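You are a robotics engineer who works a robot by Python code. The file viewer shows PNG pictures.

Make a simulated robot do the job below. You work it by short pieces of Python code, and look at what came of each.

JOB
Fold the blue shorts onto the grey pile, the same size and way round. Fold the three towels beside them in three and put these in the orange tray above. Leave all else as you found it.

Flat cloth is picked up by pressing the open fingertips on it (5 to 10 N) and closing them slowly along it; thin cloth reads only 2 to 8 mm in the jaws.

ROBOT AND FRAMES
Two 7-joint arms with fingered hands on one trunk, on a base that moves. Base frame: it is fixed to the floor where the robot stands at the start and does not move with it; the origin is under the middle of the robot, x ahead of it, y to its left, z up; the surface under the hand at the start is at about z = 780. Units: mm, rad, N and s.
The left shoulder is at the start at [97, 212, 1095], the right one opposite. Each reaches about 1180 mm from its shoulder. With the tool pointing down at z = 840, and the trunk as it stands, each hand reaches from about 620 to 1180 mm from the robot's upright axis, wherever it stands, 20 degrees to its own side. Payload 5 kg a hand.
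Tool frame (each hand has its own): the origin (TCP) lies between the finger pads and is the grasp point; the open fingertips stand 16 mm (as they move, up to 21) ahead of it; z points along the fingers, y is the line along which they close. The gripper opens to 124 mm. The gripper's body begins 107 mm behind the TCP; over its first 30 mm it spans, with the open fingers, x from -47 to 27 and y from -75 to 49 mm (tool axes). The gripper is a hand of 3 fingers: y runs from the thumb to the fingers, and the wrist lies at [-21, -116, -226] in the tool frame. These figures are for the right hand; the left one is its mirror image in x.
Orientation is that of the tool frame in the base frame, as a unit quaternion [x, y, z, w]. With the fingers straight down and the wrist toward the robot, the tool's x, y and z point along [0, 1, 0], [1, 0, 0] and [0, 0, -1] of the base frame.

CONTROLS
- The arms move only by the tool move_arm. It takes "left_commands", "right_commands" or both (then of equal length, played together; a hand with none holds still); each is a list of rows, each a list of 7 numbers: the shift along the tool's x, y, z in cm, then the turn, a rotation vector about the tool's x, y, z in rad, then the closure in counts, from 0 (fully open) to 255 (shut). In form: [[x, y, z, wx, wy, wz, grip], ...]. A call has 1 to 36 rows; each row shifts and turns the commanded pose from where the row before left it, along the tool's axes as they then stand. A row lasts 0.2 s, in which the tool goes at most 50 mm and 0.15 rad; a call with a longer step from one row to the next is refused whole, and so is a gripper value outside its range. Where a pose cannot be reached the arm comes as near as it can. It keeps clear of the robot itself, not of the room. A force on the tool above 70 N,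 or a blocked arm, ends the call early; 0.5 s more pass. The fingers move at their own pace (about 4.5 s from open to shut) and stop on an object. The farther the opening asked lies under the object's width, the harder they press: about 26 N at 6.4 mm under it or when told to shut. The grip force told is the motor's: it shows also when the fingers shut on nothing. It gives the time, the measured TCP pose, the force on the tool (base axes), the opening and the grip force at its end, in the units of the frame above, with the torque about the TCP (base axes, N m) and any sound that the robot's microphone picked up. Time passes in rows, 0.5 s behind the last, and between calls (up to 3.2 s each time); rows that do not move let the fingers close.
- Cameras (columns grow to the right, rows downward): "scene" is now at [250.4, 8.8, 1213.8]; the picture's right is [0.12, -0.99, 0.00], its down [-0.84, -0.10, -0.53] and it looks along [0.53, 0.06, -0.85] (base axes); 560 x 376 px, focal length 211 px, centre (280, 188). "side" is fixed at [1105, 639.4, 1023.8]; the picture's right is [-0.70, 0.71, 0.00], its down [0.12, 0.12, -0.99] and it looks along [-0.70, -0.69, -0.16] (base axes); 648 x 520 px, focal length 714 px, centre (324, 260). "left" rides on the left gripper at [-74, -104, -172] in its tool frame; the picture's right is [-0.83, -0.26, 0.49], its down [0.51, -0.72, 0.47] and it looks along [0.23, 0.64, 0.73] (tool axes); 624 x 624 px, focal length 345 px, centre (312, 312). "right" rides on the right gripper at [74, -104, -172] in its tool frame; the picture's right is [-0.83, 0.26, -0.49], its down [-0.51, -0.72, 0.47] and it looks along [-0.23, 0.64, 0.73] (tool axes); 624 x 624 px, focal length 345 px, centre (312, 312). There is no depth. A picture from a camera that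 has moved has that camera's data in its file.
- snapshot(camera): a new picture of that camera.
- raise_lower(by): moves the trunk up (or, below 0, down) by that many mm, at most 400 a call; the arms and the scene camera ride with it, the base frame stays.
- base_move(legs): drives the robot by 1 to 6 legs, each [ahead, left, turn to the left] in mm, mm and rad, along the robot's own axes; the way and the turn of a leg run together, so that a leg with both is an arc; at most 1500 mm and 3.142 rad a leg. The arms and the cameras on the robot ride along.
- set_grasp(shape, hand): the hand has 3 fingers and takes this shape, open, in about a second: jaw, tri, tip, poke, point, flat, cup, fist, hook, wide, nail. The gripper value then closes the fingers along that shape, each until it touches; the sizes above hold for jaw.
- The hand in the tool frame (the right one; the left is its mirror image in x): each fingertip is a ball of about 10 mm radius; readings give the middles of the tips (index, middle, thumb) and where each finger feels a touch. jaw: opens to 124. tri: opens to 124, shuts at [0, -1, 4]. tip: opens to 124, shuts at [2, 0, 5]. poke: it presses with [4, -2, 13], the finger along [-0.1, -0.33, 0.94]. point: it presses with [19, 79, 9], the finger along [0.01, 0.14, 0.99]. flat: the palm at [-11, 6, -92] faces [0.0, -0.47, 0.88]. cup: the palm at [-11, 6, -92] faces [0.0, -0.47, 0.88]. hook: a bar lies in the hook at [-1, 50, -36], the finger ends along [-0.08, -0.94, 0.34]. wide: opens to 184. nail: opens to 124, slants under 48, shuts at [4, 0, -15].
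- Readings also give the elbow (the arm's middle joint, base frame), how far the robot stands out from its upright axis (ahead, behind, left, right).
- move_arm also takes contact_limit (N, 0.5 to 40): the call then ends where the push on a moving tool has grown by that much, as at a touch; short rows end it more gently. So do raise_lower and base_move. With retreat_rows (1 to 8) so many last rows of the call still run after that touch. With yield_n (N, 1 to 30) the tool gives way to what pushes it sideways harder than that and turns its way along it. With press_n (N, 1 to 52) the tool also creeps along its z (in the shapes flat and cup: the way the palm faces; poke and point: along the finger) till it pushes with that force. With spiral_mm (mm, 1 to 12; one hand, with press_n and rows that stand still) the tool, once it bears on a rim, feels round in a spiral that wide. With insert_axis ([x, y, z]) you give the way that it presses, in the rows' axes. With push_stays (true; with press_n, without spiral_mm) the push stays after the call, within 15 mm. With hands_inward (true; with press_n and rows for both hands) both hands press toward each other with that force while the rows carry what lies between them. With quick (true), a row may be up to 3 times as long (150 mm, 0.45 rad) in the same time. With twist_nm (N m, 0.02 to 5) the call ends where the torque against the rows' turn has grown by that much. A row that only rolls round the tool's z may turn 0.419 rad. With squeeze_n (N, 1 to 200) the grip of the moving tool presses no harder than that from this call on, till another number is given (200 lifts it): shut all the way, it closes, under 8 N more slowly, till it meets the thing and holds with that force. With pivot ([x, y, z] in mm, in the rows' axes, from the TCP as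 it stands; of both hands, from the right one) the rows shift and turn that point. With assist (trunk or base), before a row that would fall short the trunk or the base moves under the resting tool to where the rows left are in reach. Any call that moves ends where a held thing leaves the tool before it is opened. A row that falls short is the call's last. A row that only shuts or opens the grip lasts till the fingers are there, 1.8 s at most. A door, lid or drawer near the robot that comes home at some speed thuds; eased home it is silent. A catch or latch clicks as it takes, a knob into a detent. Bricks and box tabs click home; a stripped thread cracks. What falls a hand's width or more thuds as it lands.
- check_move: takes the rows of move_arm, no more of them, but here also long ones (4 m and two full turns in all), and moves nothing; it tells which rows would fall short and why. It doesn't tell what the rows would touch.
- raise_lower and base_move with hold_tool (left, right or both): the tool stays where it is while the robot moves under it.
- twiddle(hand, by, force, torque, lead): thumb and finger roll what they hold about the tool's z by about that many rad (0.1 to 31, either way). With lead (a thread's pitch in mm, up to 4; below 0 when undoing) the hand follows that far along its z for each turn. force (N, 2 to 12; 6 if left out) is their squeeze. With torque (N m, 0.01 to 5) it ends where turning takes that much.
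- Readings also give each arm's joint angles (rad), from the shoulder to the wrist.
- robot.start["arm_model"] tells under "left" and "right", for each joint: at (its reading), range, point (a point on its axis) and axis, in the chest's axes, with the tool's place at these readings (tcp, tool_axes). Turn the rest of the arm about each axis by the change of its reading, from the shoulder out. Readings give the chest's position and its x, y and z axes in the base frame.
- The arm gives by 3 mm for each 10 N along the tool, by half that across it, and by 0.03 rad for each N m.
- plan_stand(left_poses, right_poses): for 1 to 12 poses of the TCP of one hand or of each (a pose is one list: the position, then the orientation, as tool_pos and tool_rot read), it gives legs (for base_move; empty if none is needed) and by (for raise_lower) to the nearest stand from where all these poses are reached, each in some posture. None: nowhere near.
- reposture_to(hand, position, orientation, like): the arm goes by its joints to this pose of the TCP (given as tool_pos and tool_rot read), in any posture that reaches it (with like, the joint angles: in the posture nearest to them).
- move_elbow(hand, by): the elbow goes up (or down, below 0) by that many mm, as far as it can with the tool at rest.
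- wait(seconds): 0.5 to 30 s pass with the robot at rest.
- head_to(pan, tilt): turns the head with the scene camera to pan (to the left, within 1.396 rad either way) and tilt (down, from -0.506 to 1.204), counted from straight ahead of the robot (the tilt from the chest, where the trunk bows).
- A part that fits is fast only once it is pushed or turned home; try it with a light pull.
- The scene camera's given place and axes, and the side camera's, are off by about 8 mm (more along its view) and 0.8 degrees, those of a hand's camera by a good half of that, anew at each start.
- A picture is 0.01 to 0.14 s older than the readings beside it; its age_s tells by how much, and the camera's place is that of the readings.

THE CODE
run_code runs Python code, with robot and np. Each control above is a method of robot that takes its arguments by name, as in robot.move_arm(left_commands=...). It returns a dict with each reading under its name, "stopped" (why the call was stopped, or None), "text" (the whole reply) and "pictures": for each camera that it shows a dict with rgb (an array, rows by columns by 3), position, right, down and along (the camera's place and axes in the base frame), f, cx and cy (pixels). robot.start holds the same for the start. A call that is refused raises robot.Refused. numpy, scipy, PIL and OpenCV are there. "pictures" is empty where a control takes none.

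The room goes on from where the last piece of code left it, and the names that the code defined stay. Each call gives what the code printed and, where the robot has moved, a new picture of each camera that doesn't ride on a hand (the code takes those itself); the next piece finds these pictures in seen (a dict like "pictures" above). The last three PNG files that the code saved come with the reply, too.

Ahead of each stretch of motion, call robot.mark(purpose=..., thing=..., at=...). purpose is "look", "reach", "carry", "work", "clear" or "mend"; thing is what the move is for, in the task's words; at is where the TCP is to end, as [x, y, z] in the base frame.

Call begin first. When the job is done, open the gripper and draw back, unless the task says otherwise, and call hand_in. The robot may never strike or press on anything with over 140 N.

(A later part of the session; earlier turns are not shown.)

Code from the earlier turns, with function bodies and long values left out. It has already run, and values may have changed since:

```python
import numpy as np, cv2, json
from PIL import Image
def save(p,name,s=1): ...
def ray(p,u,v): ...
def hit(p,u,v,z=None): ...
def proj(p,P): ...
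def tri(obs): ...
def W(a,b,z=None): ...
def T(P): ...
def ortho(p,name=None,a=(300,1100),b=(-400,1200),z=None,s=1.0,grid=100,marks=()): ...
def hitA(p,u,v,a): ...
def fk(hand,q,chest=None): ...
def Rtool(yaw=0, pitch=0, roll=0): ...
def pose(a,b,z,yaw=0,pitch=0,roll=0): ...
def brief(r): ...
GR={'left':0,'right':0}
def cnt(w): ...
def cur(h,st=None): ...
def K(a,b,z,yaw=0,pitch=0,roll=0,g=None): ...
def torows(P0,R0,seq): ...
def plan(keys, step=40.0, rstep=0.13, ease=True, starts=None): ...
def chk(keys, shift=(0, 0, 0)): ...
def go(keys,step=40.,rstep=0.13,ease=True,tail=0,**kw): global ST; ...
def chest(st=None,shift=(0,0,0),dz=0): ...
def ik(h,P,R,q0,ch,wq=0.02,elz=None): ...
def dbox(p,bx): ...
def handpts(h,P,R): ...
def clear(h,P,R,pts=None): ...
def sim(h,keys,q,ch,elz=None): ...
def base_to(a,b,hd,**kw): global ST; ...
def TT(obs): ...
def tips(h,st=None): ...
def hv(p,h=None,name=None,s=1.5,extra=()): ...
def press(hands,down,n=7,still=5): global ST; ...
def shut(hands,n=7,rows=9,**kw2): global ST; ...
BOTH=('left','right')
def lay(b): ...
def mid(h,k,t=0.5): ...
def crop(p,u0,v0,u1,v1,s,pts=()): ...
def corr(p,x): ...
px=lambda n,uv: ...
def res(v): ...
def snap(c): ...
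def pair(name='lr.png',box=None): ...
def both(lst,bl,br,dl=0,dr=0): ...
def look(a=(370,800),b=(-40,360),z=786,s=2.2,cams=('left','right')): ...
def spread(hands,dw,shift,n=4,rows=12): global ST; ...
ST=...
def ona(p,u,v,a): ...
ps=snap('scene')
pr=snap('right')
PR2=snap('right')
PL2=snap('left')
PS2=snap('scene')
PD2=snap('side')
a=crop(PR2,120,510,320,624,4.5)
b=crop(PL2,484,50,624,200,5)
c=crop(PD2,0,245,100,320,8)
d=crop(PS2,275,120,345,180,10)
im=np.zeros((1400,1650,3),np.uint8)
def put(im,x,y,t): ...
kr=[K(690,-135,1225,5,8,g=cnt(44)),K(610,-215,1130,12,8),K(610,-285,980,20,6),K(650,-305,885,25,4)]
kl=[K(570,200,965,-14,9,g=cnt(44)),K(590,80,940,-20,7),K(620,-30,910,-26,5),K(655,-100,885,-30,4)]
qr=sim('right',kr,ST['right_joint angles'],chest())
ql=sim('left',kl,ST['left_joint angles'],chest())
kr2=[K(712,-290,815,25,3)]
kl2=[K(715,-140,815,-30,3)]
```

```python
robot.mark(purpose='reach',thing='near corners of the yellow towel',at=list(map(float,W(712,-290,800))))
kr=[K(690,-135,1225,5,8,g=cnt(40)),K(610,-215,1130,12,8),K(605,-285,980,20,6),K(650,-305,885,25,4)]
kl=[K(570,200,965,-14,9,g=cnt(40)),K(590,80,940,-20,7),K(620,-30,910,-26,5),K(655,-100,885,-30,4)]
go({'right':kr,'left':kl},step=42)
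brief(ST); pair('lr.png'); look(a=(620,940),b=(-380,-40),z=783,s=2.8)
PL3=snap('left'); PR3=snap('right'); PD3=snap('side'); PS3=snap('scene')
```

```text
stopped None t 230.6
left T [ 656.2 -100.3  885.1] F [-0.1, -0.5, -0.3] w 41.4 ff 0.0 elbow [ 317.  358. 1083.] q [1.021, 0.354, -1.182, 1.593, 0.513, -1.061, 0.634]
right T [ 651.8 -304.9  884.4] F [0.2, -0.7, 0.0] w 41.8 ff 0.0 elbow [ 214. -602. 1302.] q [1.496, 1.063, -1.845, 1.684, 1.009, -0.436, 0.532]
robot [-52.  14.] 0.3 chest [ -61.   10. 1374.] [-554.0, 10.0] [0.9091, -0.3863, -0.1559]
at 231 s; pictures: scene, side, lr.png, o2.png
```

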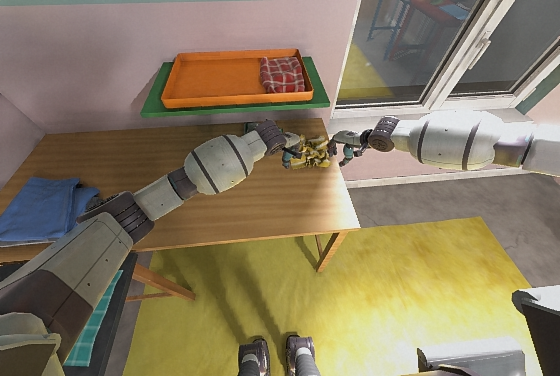

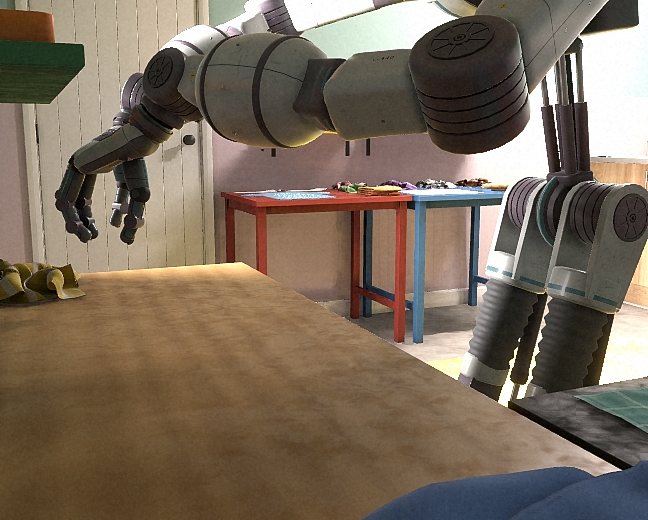

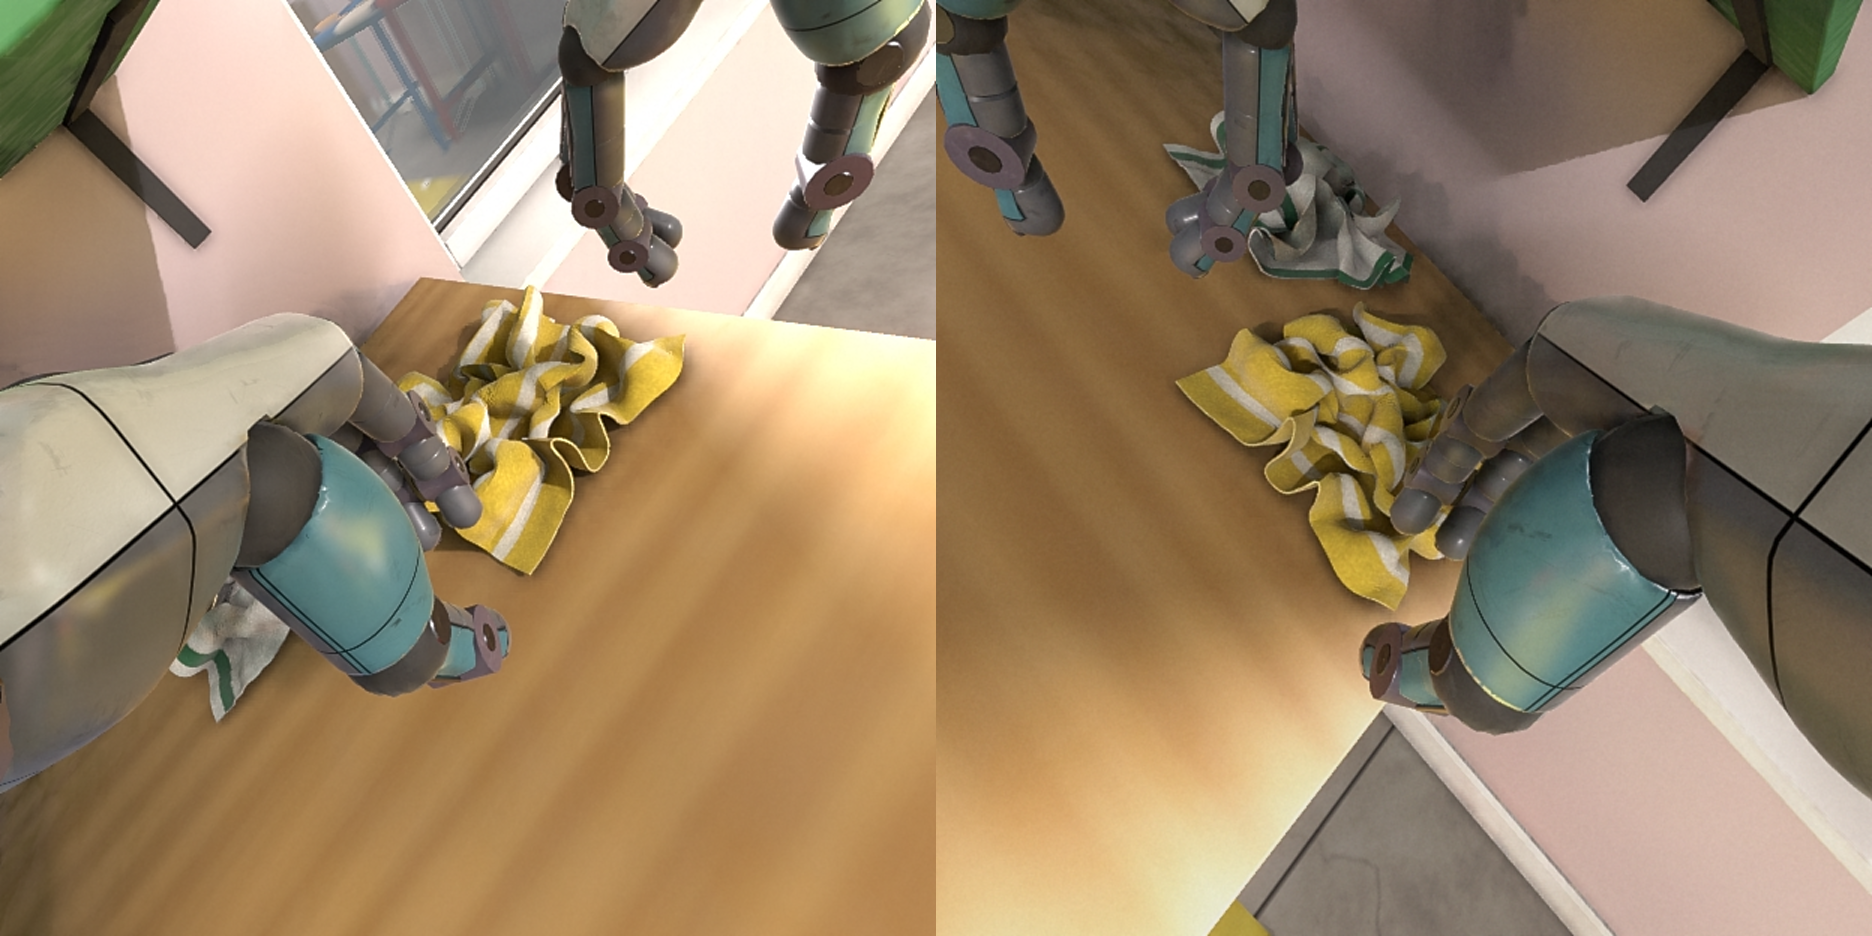

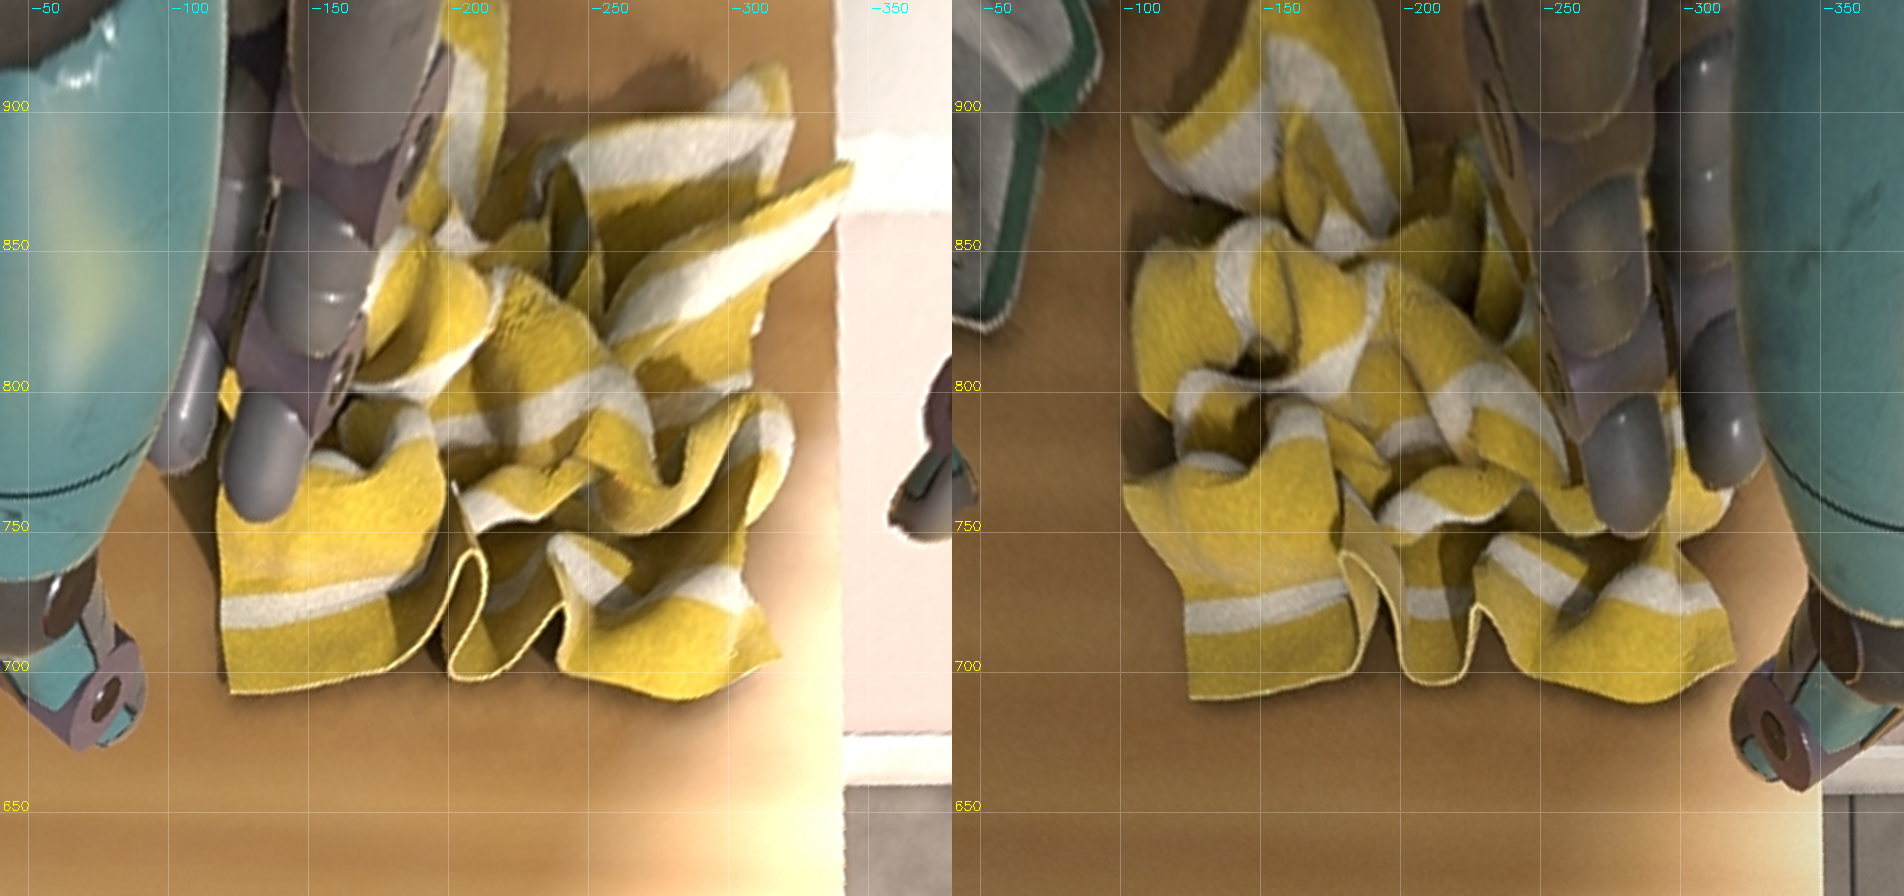

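```python
zs=[783,795,807,819]
rows=[]
for p in (PL3,PR3):
    rows.append(np.hstack([ortho(p,None,a=(670,790),b=(-335,-100),z=z,s=2.0,grid=50) for z in zs]))
Image.fromarray(np.vstack(rows)).save('o.png')
print('corner R',TT([(PL3,457,223),(PR3,307,406)]),TT([(PL3,457,223),(PR3,307,406),(PD3,80,275)]))
print('corner L',TT([(PL3,353.5,383),(PR3,160,254)]),TT([(PL3,353.5,383),(PR3,160,254),(PD3,86,294)]))
a=crop(PL3,270,180,470,400,4.5); b=crop(PR3,150,200,360,420,4.5)
Image.fromarray(np.hstack([a,b])).save('c.png')
```

```text
corner R (array([ 707., -321.,  781.]), [[np.float64(-0.6), np.float64(-0.3)], [np.float64(-0.6), np.float64(0.5)]]) (array([ 701., -318.,  784.]), [[np.float64(2.8), np.float64(0.0)], [np.float64(-4.3), np.float64(1.1)], [np.float64(-3.0), np.float64(-1.4)]])
corner L (array([ 694., -123.,  779.]), [[np.float64(0.2), np.float64(0.2)], [np.float64(0.2), np.float64(-0.2)]]) (array([ 695., -124.,  782.]), [[np.float64(-0.9), np.float64(-2.2)], [np.float64(1.7), np.float64(-1.9)], [np.float64(2.3), np.float64(1.5)]])
at 231 s; pictures: o.png, c.png
```

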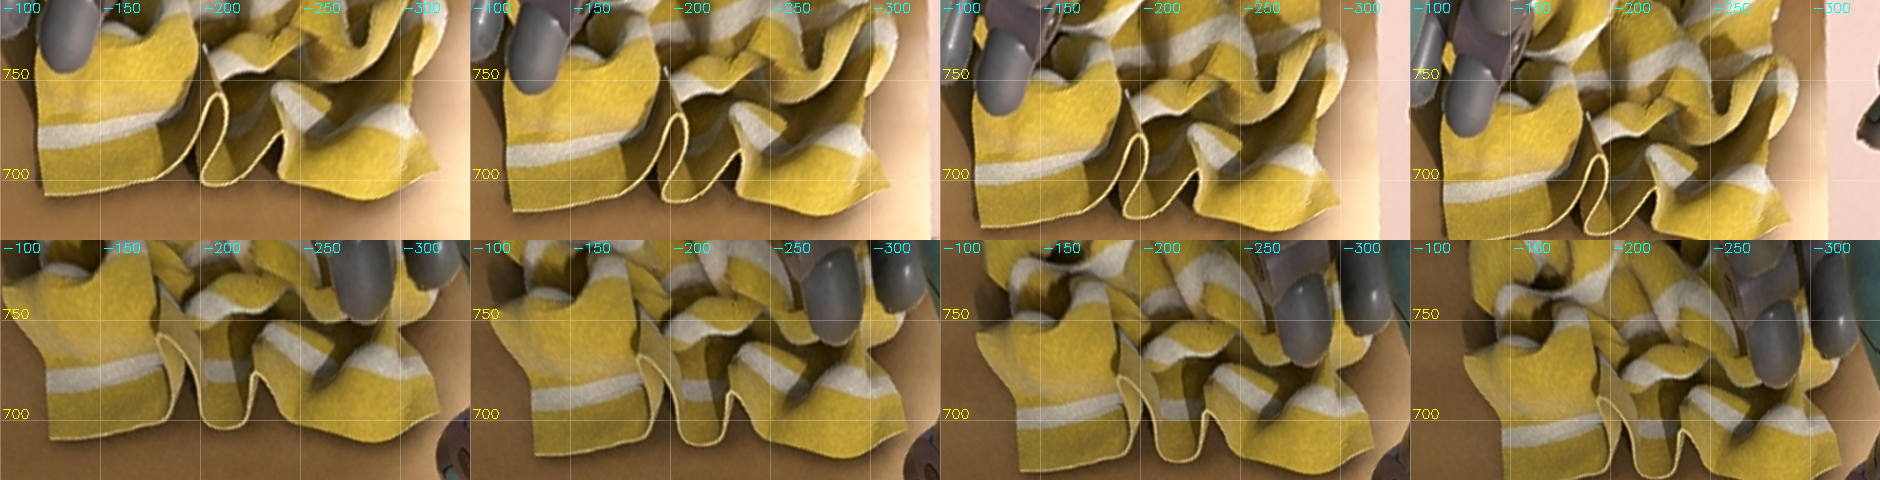

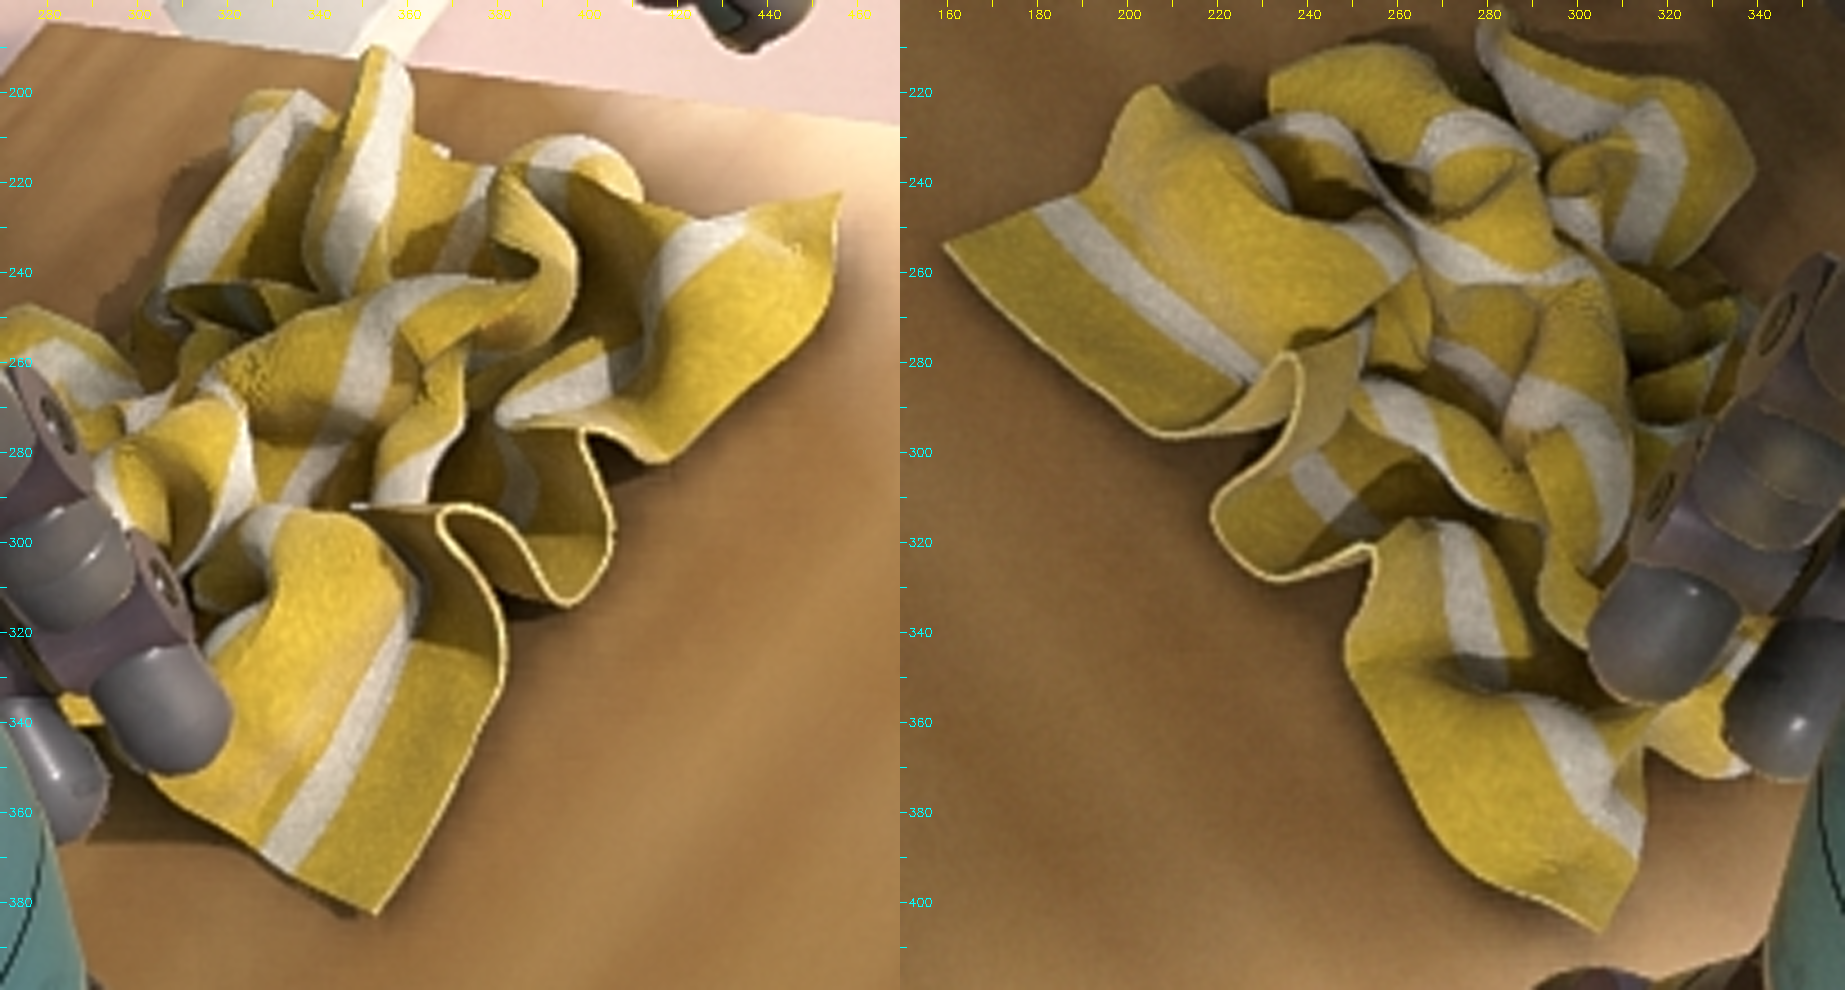

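```python
kr=[K(695,-301,835,20,3,g=cnt(26)),K(717,-297,813,18,3)]
kl=[K(695,-133,832,-24,3,g=cnt(26)),K(716,-142,811,-22,3)]
print(chk({'right':kr,'left':kl}))
go({'right':kr,'left':kl},step=25)
brief(ST); pair('lr.png',box=True); 
for h in BOTH: print(h,[T(t).round(0) for t in tips(h)])
ims=[ortho(snap(c),None,a=(650,800),b=(-350,-90),s=3.5,z=783,grid=50,marks=[T(t) for h in BOTH for t in tips(h)]) for c in BOTH]; Image.fromarray(np.hstack(ims)).save('o2.png')
```

```text
every row is in reach
left fingertips at the last pose, as now bent (base frame): [[617.0, -439.0, 808.0], [635.0, -423.0, 808.0], [580.0, -391.0, 807.0]]
right fingertips at the last pose, as now bent (base frame): [[572.0, -549.0, 809.0], [571.0, -573.0, 811.0], [513.0, -553.0, 808.0]]
stopped None t 232.6
left T [ 715.3 -141.9  811.6] F [-0.1, -0.1, -0.6] w 26.3 ff 0.1 elbow [ 328.  270. 1068.] q [1.018, 0.168, -1.19, 1.253, 0.401, -0.969, 0.712]
right T [ 717.  -296.7  813.2] F [0.0, -0.6, 0.5] w 25.2 ff 0.0 elbow [ 271. -549. 1255.] q [1.401, 0.885, -1.81, 1.431, 0.927, -0.421, 0.681]
robot [-52.  14.] 0.3 chest [ -60.   10. 1374.] [-554.0, 10.0] [0.9084, -0.386, -0.1604]
left [array([ 733., -158.,  808.]), array([ 742., -137.,  808.]), array([ 695., -133.,  808.])]
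right [array([ 736., -282.,  809.]), array([ 744., -303.,  810.]), array([ 695., -304.,  808.])]
at 233 s; pictures: scene, side, lr.png, o2.png
```

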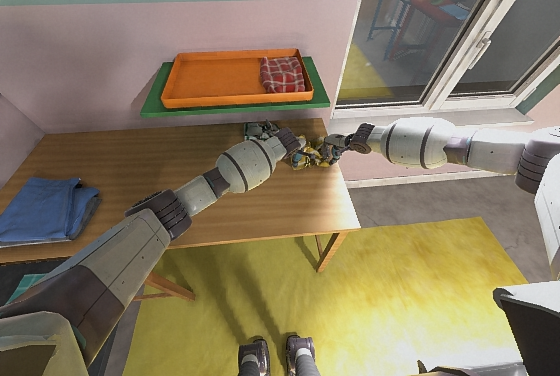

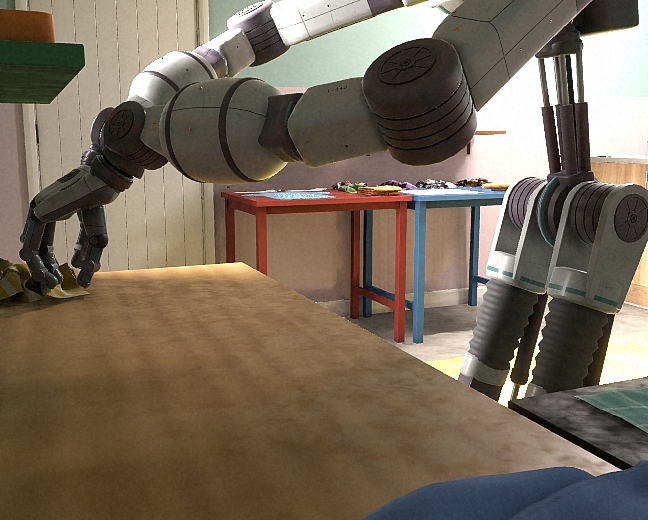

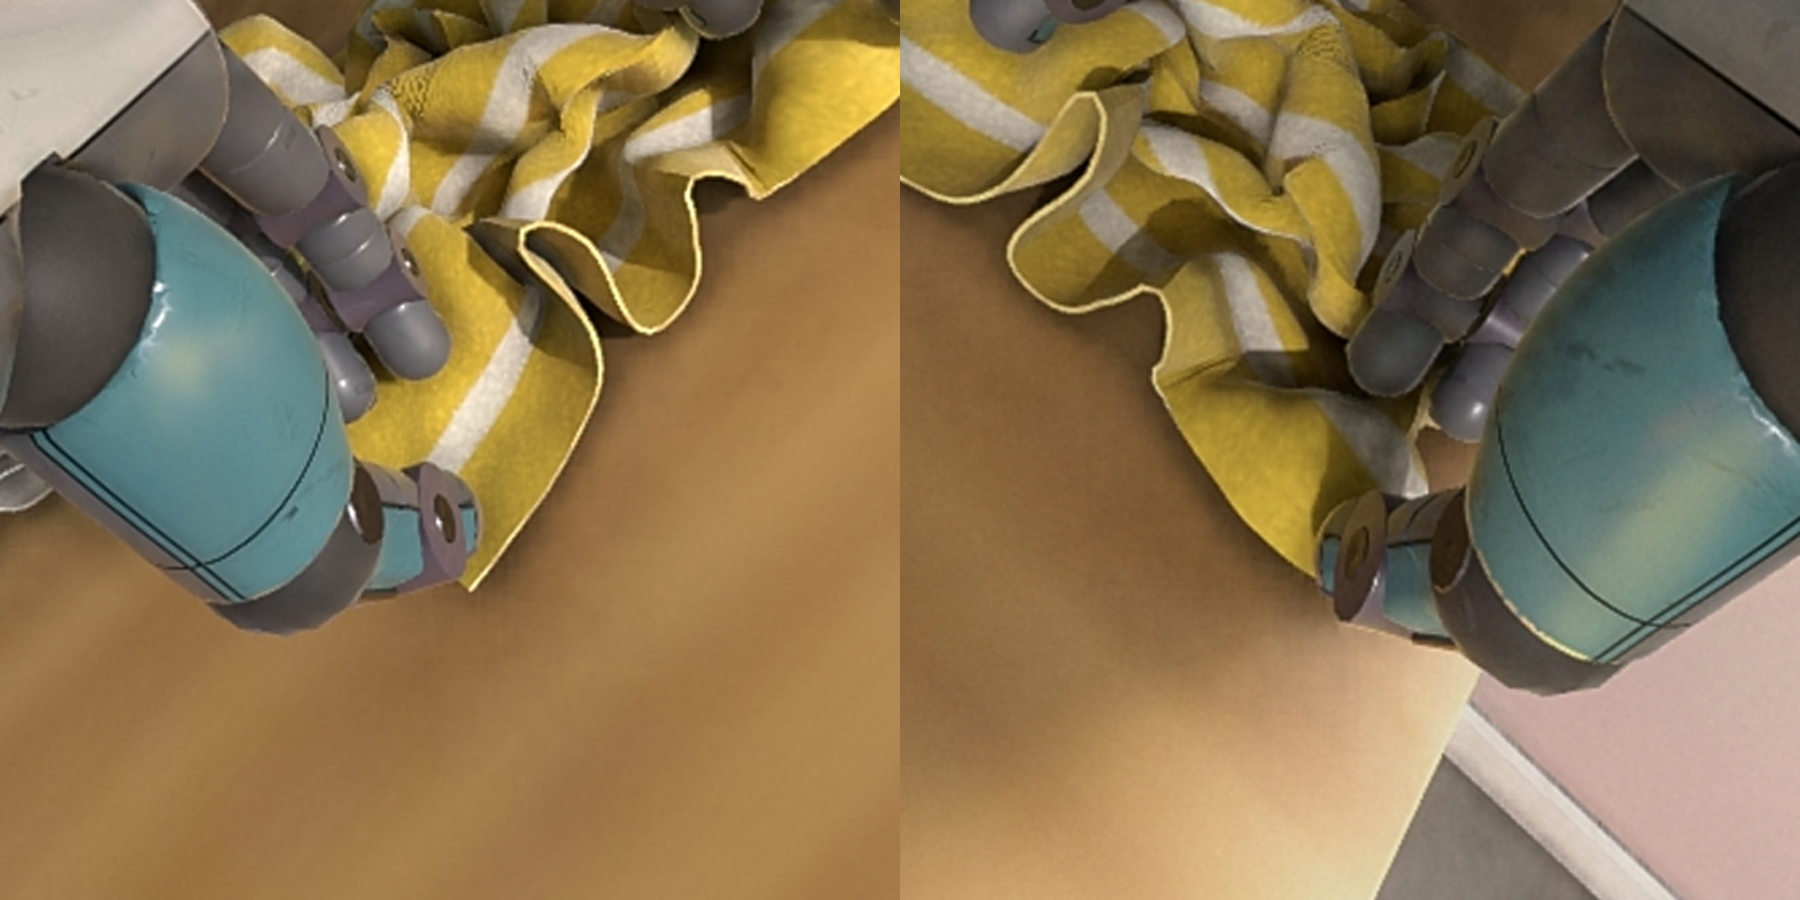

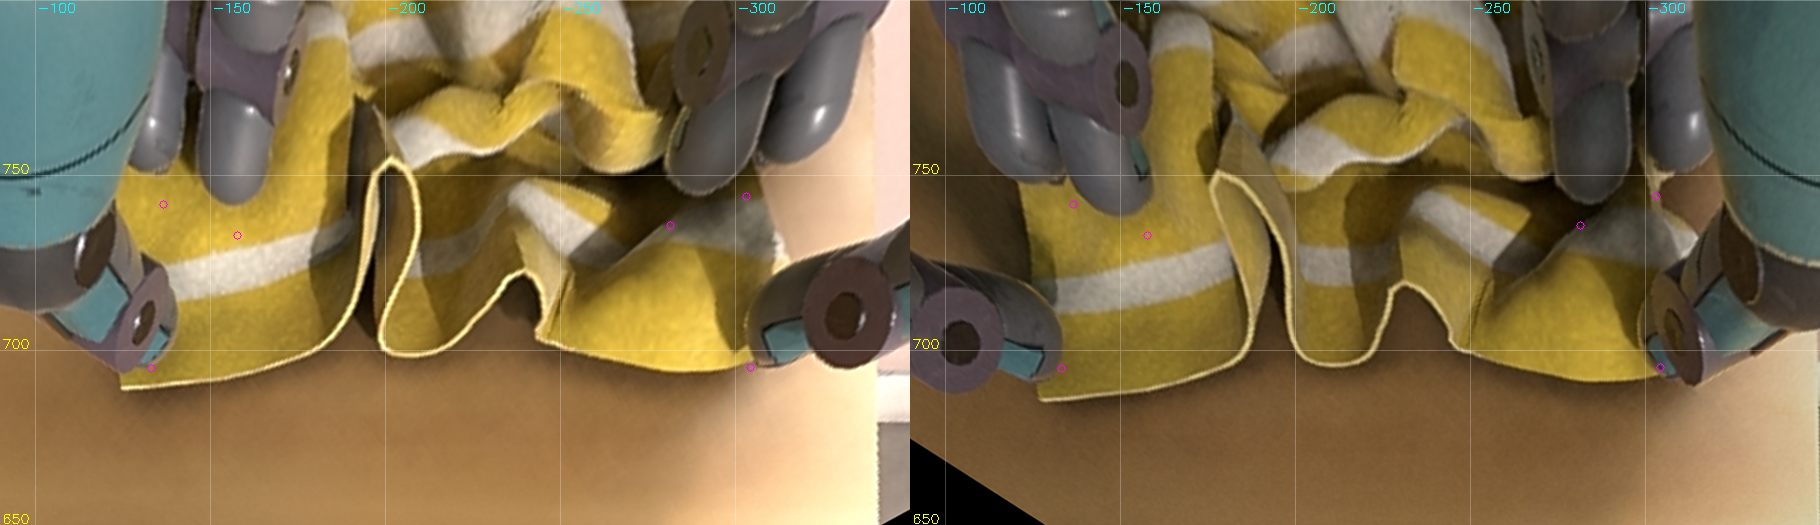

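```python
go({'right':[K(719,-290,804,18,3)],'left':[K(716,-143,803,-22,3)]},step=12,ease=False)
press(BOTH,8,n=7,still=4); brief(ST)
shut(BOTH,n=7,rows=6); brief(ST); pair('lr.png',box=True)
```

```text
stopped None t 235.5
left T [ 716.3 -143.5  798. ] F [1.2, 0.6, 5.8] w 25.5 ff 0.0 elbow [ 326.  262. 1064.] q [1.011, 0.15, -1.189, 1.216, 0.391, -0.955, 0.709]
right T [ 719.8 -290.   797. ] F [-0.3, -1.6, 5.8] w 25.2 ff 0.0 elbow [ 276. -539. 1243.] q [1.374, 0.855, -1.798, 1.396, 0.906, -0.422, 0.689]
robot [-52.  14.] 0.3 chest [ -61.   11. 1374.] [-554.0, 10.0] [0.9084, -0.386, -0.1605]
stopped stopped in row 1 (left hand): the held thing left the tool; the commanded pose is now the measured one t 236.8
left T [ 718.7 -143.9  797.5] F [1.0, -1.5, 4.9] w 20.0 ff 0.0 elbow [ 326.  260. 1064.] q [1.009, 0.148, -1.187, 1.21, 0.384, -0.948, 0.71]
right T [ 721.  -290.4  794.9] F [-0.2, -0.5, 1.2] w 17.8 ff 5.3 elbow [ 277. -539. 1241.] q [1.365, 0.853, -1.791, 1.393, 0.895, -0.417, 0.695]
robot [-52.  14.] 0.3 chest [ -60.   10. 1374.] [-553.0, 10.0] [0.9085, -0.3861, -0.1599]
at 237 s; pictures: scene, side, lr.png
```

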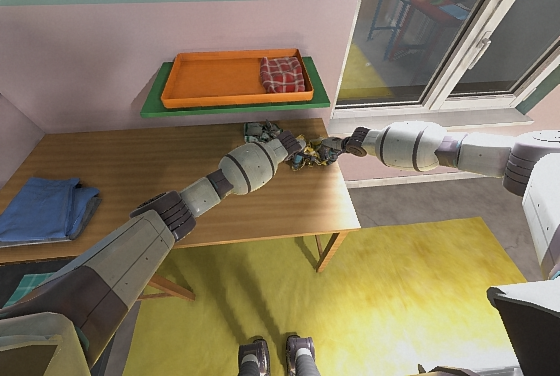

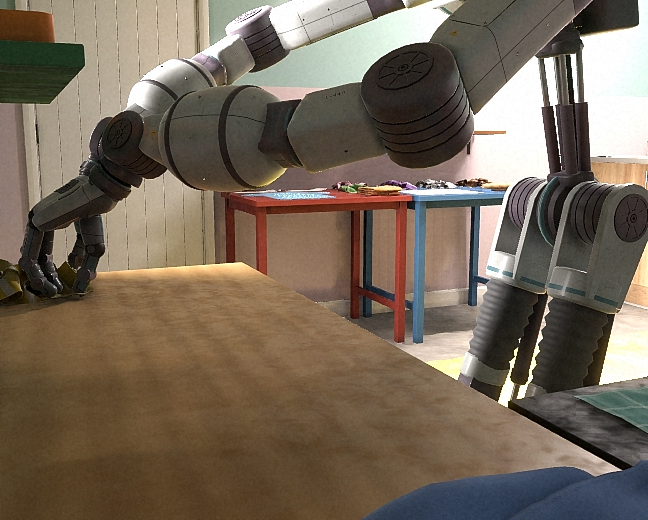

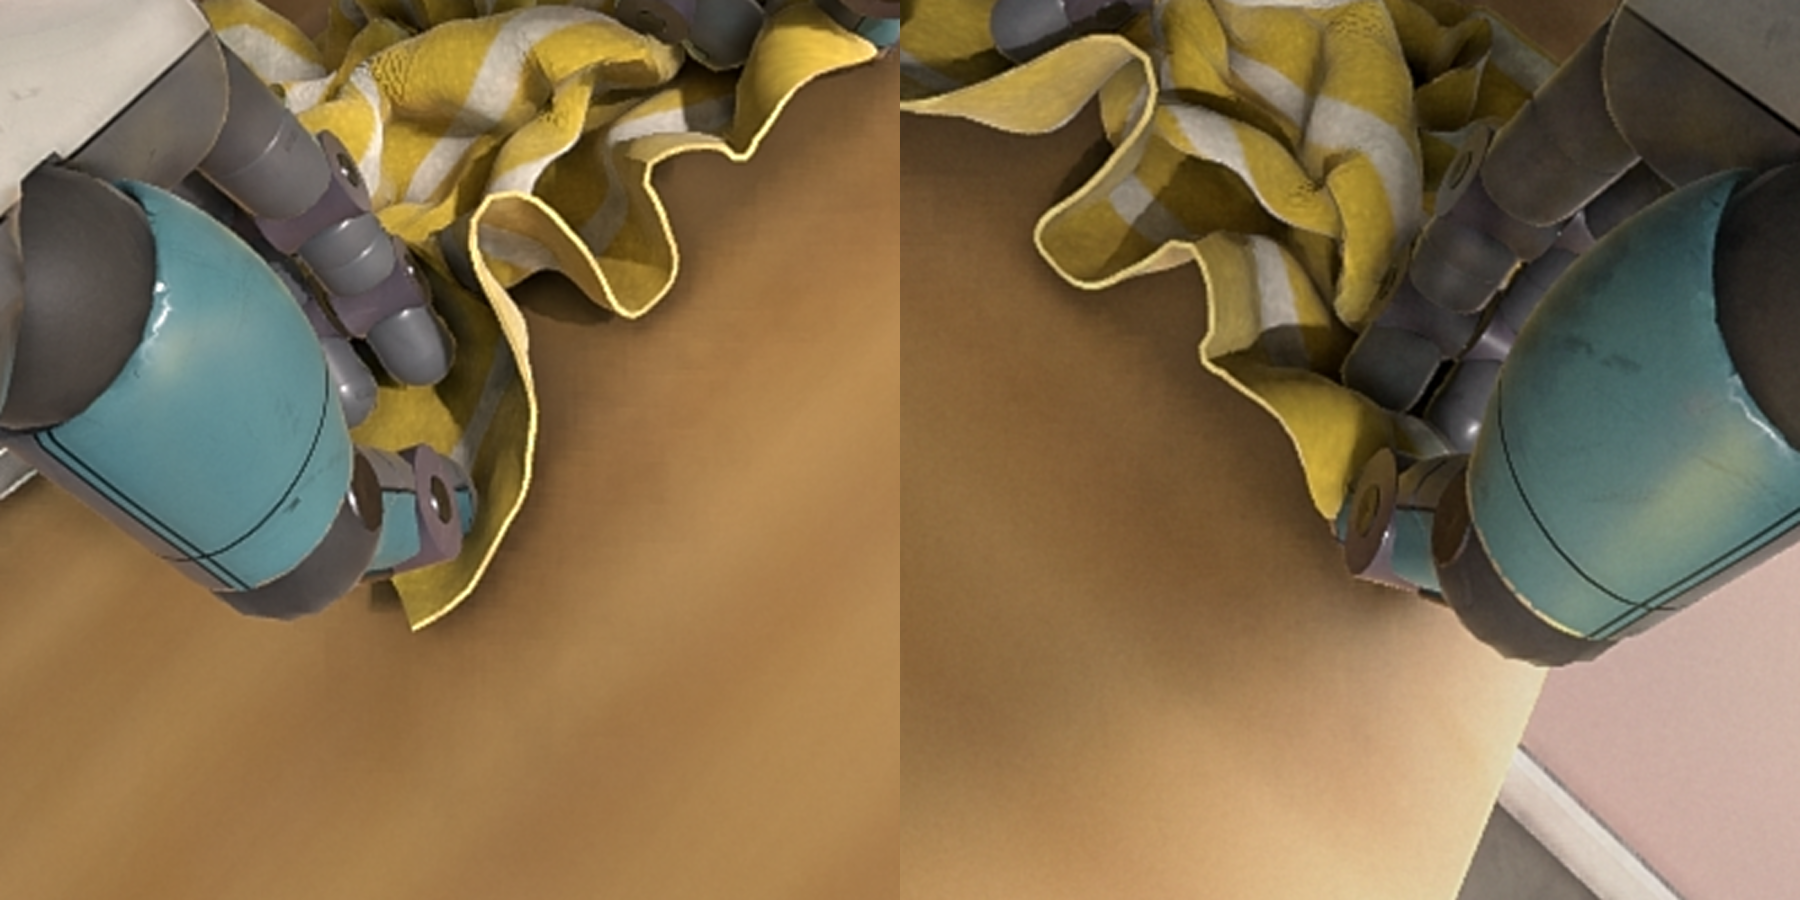

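```python
GR['left']=cnt(20); GR['right']=cnt(18)
ST=robot.move_arm(press_n=7,left_commands=[[0,0,0,0,0,0,GR['left']]]*2+[[0,0,0,0,0,0,float(round(g))] for g in np.linspace(GR['left'],255,6)[1:]]+[[0,0,0,0,0,0,255]]*2,
 right_commands=[[0,0,0,0,0,0,GR['right']]]*2+[[0,0,0,0,0,0,float(round(g))] for g in np.linspace(GR['right'],255,6)[1:]]+[[0,0,0,0,0,0,255]]*2)
GR['left']=GR['right']=255
brief(ST); pair('lr.png',box=True)
```

```text
stopped stopped in row 4 (left hand): the held thing left the tool; the commanded pose is now the measured one t 241.4
left T [ 718.1 -143.3  795.4] F [-0.4, 0.1, -0.4] w 8.9 ff 21.4 elbow [ 325.  261. 1063.] q [1.005, 0.148, -1.185, 1.211, 0.382, -0.949, 0.71]
right T [ 721.7 -290.2  795. ] F [-0.3, -0.5, 0.1] w 8.5 ff 20.7 elbow [ 277. -539. 1241.] q [1.365, 0.855, -1.787, 1.393, 0.897, -0.419, 0.691]
robot [-52.  14.] 0.3 chest [ -60.   10. 1374.] [-553.0, 10.0] [0.9083, -0.3859, -0.1611]
at 241 s; pictures: scene, side, lr.png
```

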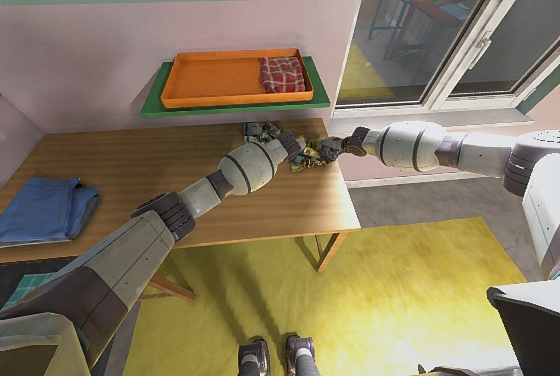

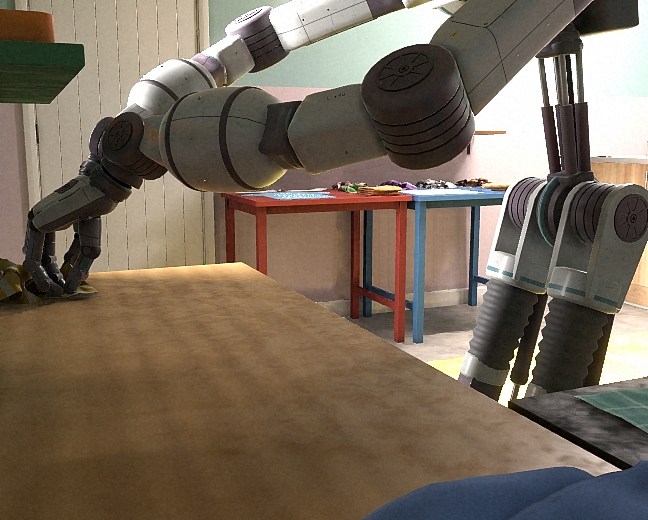

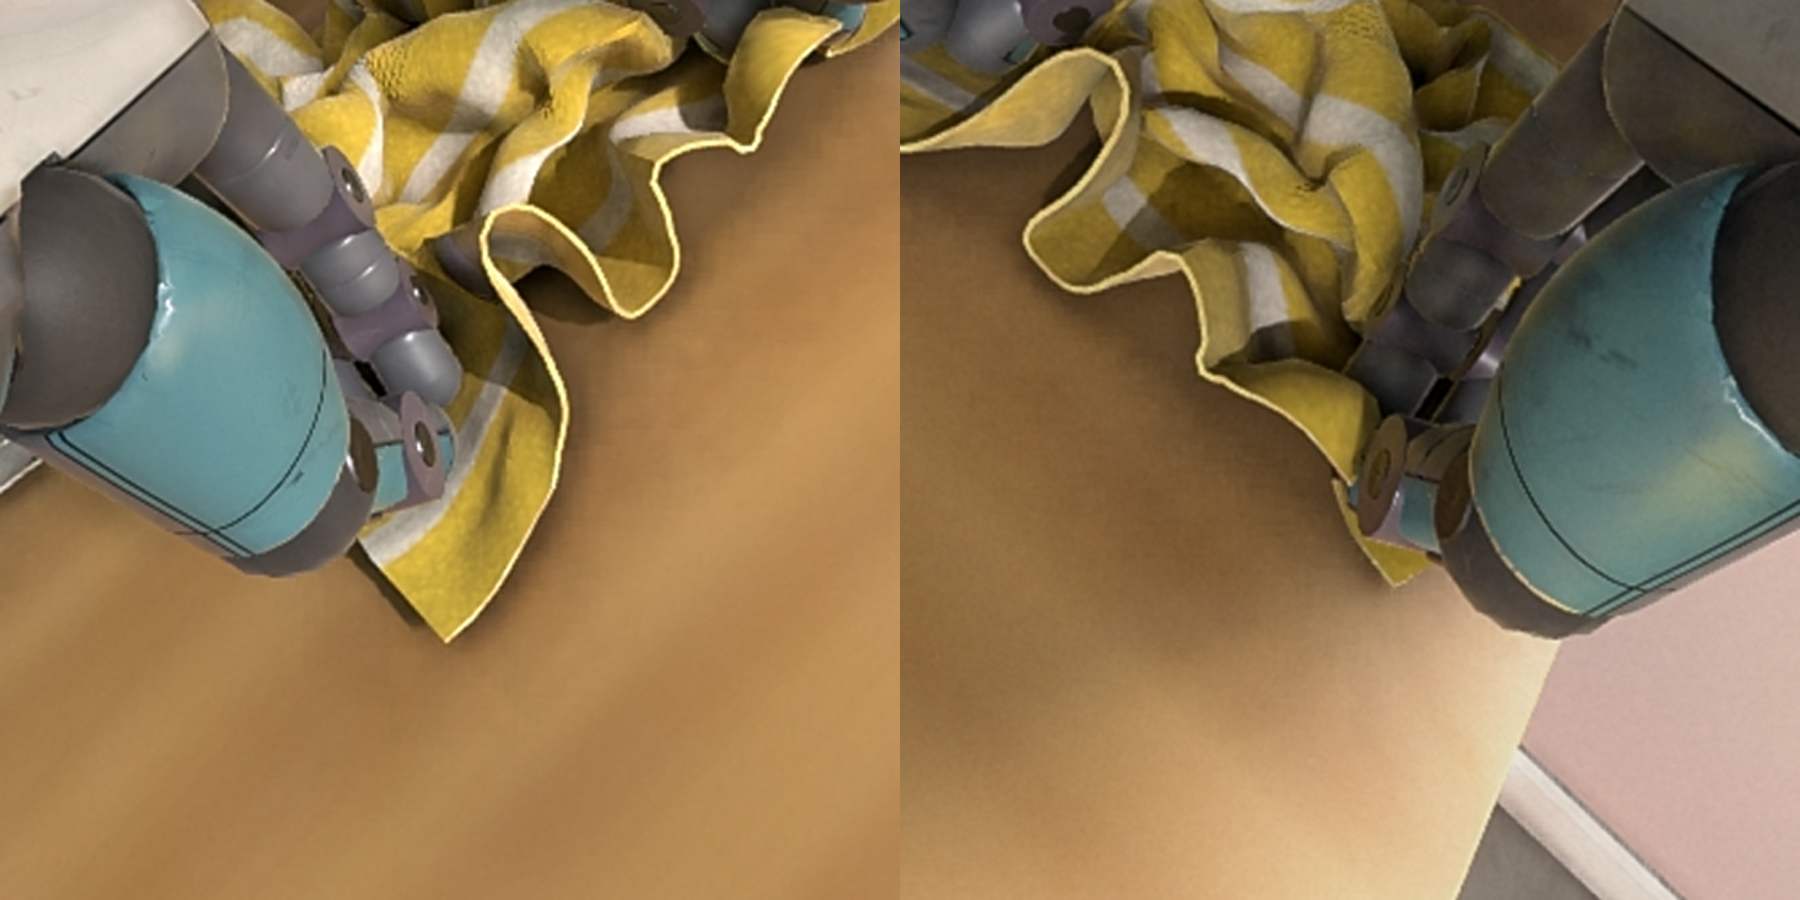

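```python
print(ST['text'])
ims=[ortho(snap(c),None,a=(640,800),b=(-350,-90),s=3.5,z=783,grid=50,marks=[T(t) for h in BOTH for t in tips(h)]) for c in BOTH]; Image.fromarray(np.hstack(ims)).save('o2.png')
pd=snap('side'); a=crop(pd,0,235,130,320,8); pr=snap('right'); b=crop(pr,60,120,260,300,4)
im=np.zeros((720,1850,3),np.uint8); put(im,0,0,a); put(im,1045,0,b); Image.fromarray((255*(im/255.)**0.7).astype(np.uint8)).save('c.png')
```

```text
t: 241.4
left_tool_pos: [603.6, -414.6, 795.4]
left_tool_rot: [0.923, 0.384, 0.012, 0.023]
left_contact_force: [-0.4, 0.1, -0.4]
left_mean force: [0.07, -0.31, 4.61]
left_ft_torque: [-0.04, -0.09, 0.02]
left_gripper_width: 8.9
left_finger_force: 21.4
left_shape: jaw
left_fingertips: [[-7.0, 11.4, 3.4], [15.1, 11.0, 4.0], [-1.6, -5.6, 0.8]]
left_joint angles: [1.005, 0.148, -1.185, 1.211, 0.382, -0.949, 0.71]
left_elbow: [401.9, 111.9, 1063.1]
right_tool_pos: [549.0, -551.0, 795.0]
right_tool_rot: [0.738, 0.675, 0.015, 0.022]
right_contact_force: [-0.3, -0.5, 0.1]
right_mean force: [0.13, -0.27, 4.67]
right_ft_torque: [0.1, -0.07, 0.05]
right_gripper_width: 8.5
right_finger_force: 20.7
right_shape: jaw
right_fingertips: [[7.3, 10.9, 4.3], [-15.4, 10.1, 3.6], [0.9, -6.2, 1.0]]
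right_joint angles: [1.365, 0.855, -1.787, 1.393, 0.897, -0.419, 0.691]
right_elbow: [42.0, -604.2, 1241.0]
left joints allow a turn about the tool's z of: [1.571, -1.745]
right joints allow a turn about the tool's z of: [3.142, 0.0]
trunk travel left (down, up): [-553.0, 10.0]
robot x, y, heading: [-42.0, 32.9, -0.399]
stands out: [840.0, 260.0, 340.0, 630.0]
chest position: [-51.0, 32.8, 1373.5]
chest axes: [[0.9083, -0.3859, -0.1611], [0.3911, 0.9204, 0.0001], [0.1483, -0.0631, 0.9869]]
head pan, tilt: [-0.099, 0.951]
stopped in row 4 (left hand): the held thing left the tool; the commanded pose is now the measured one
at 242 s; pictures: o2.png, c.png
```

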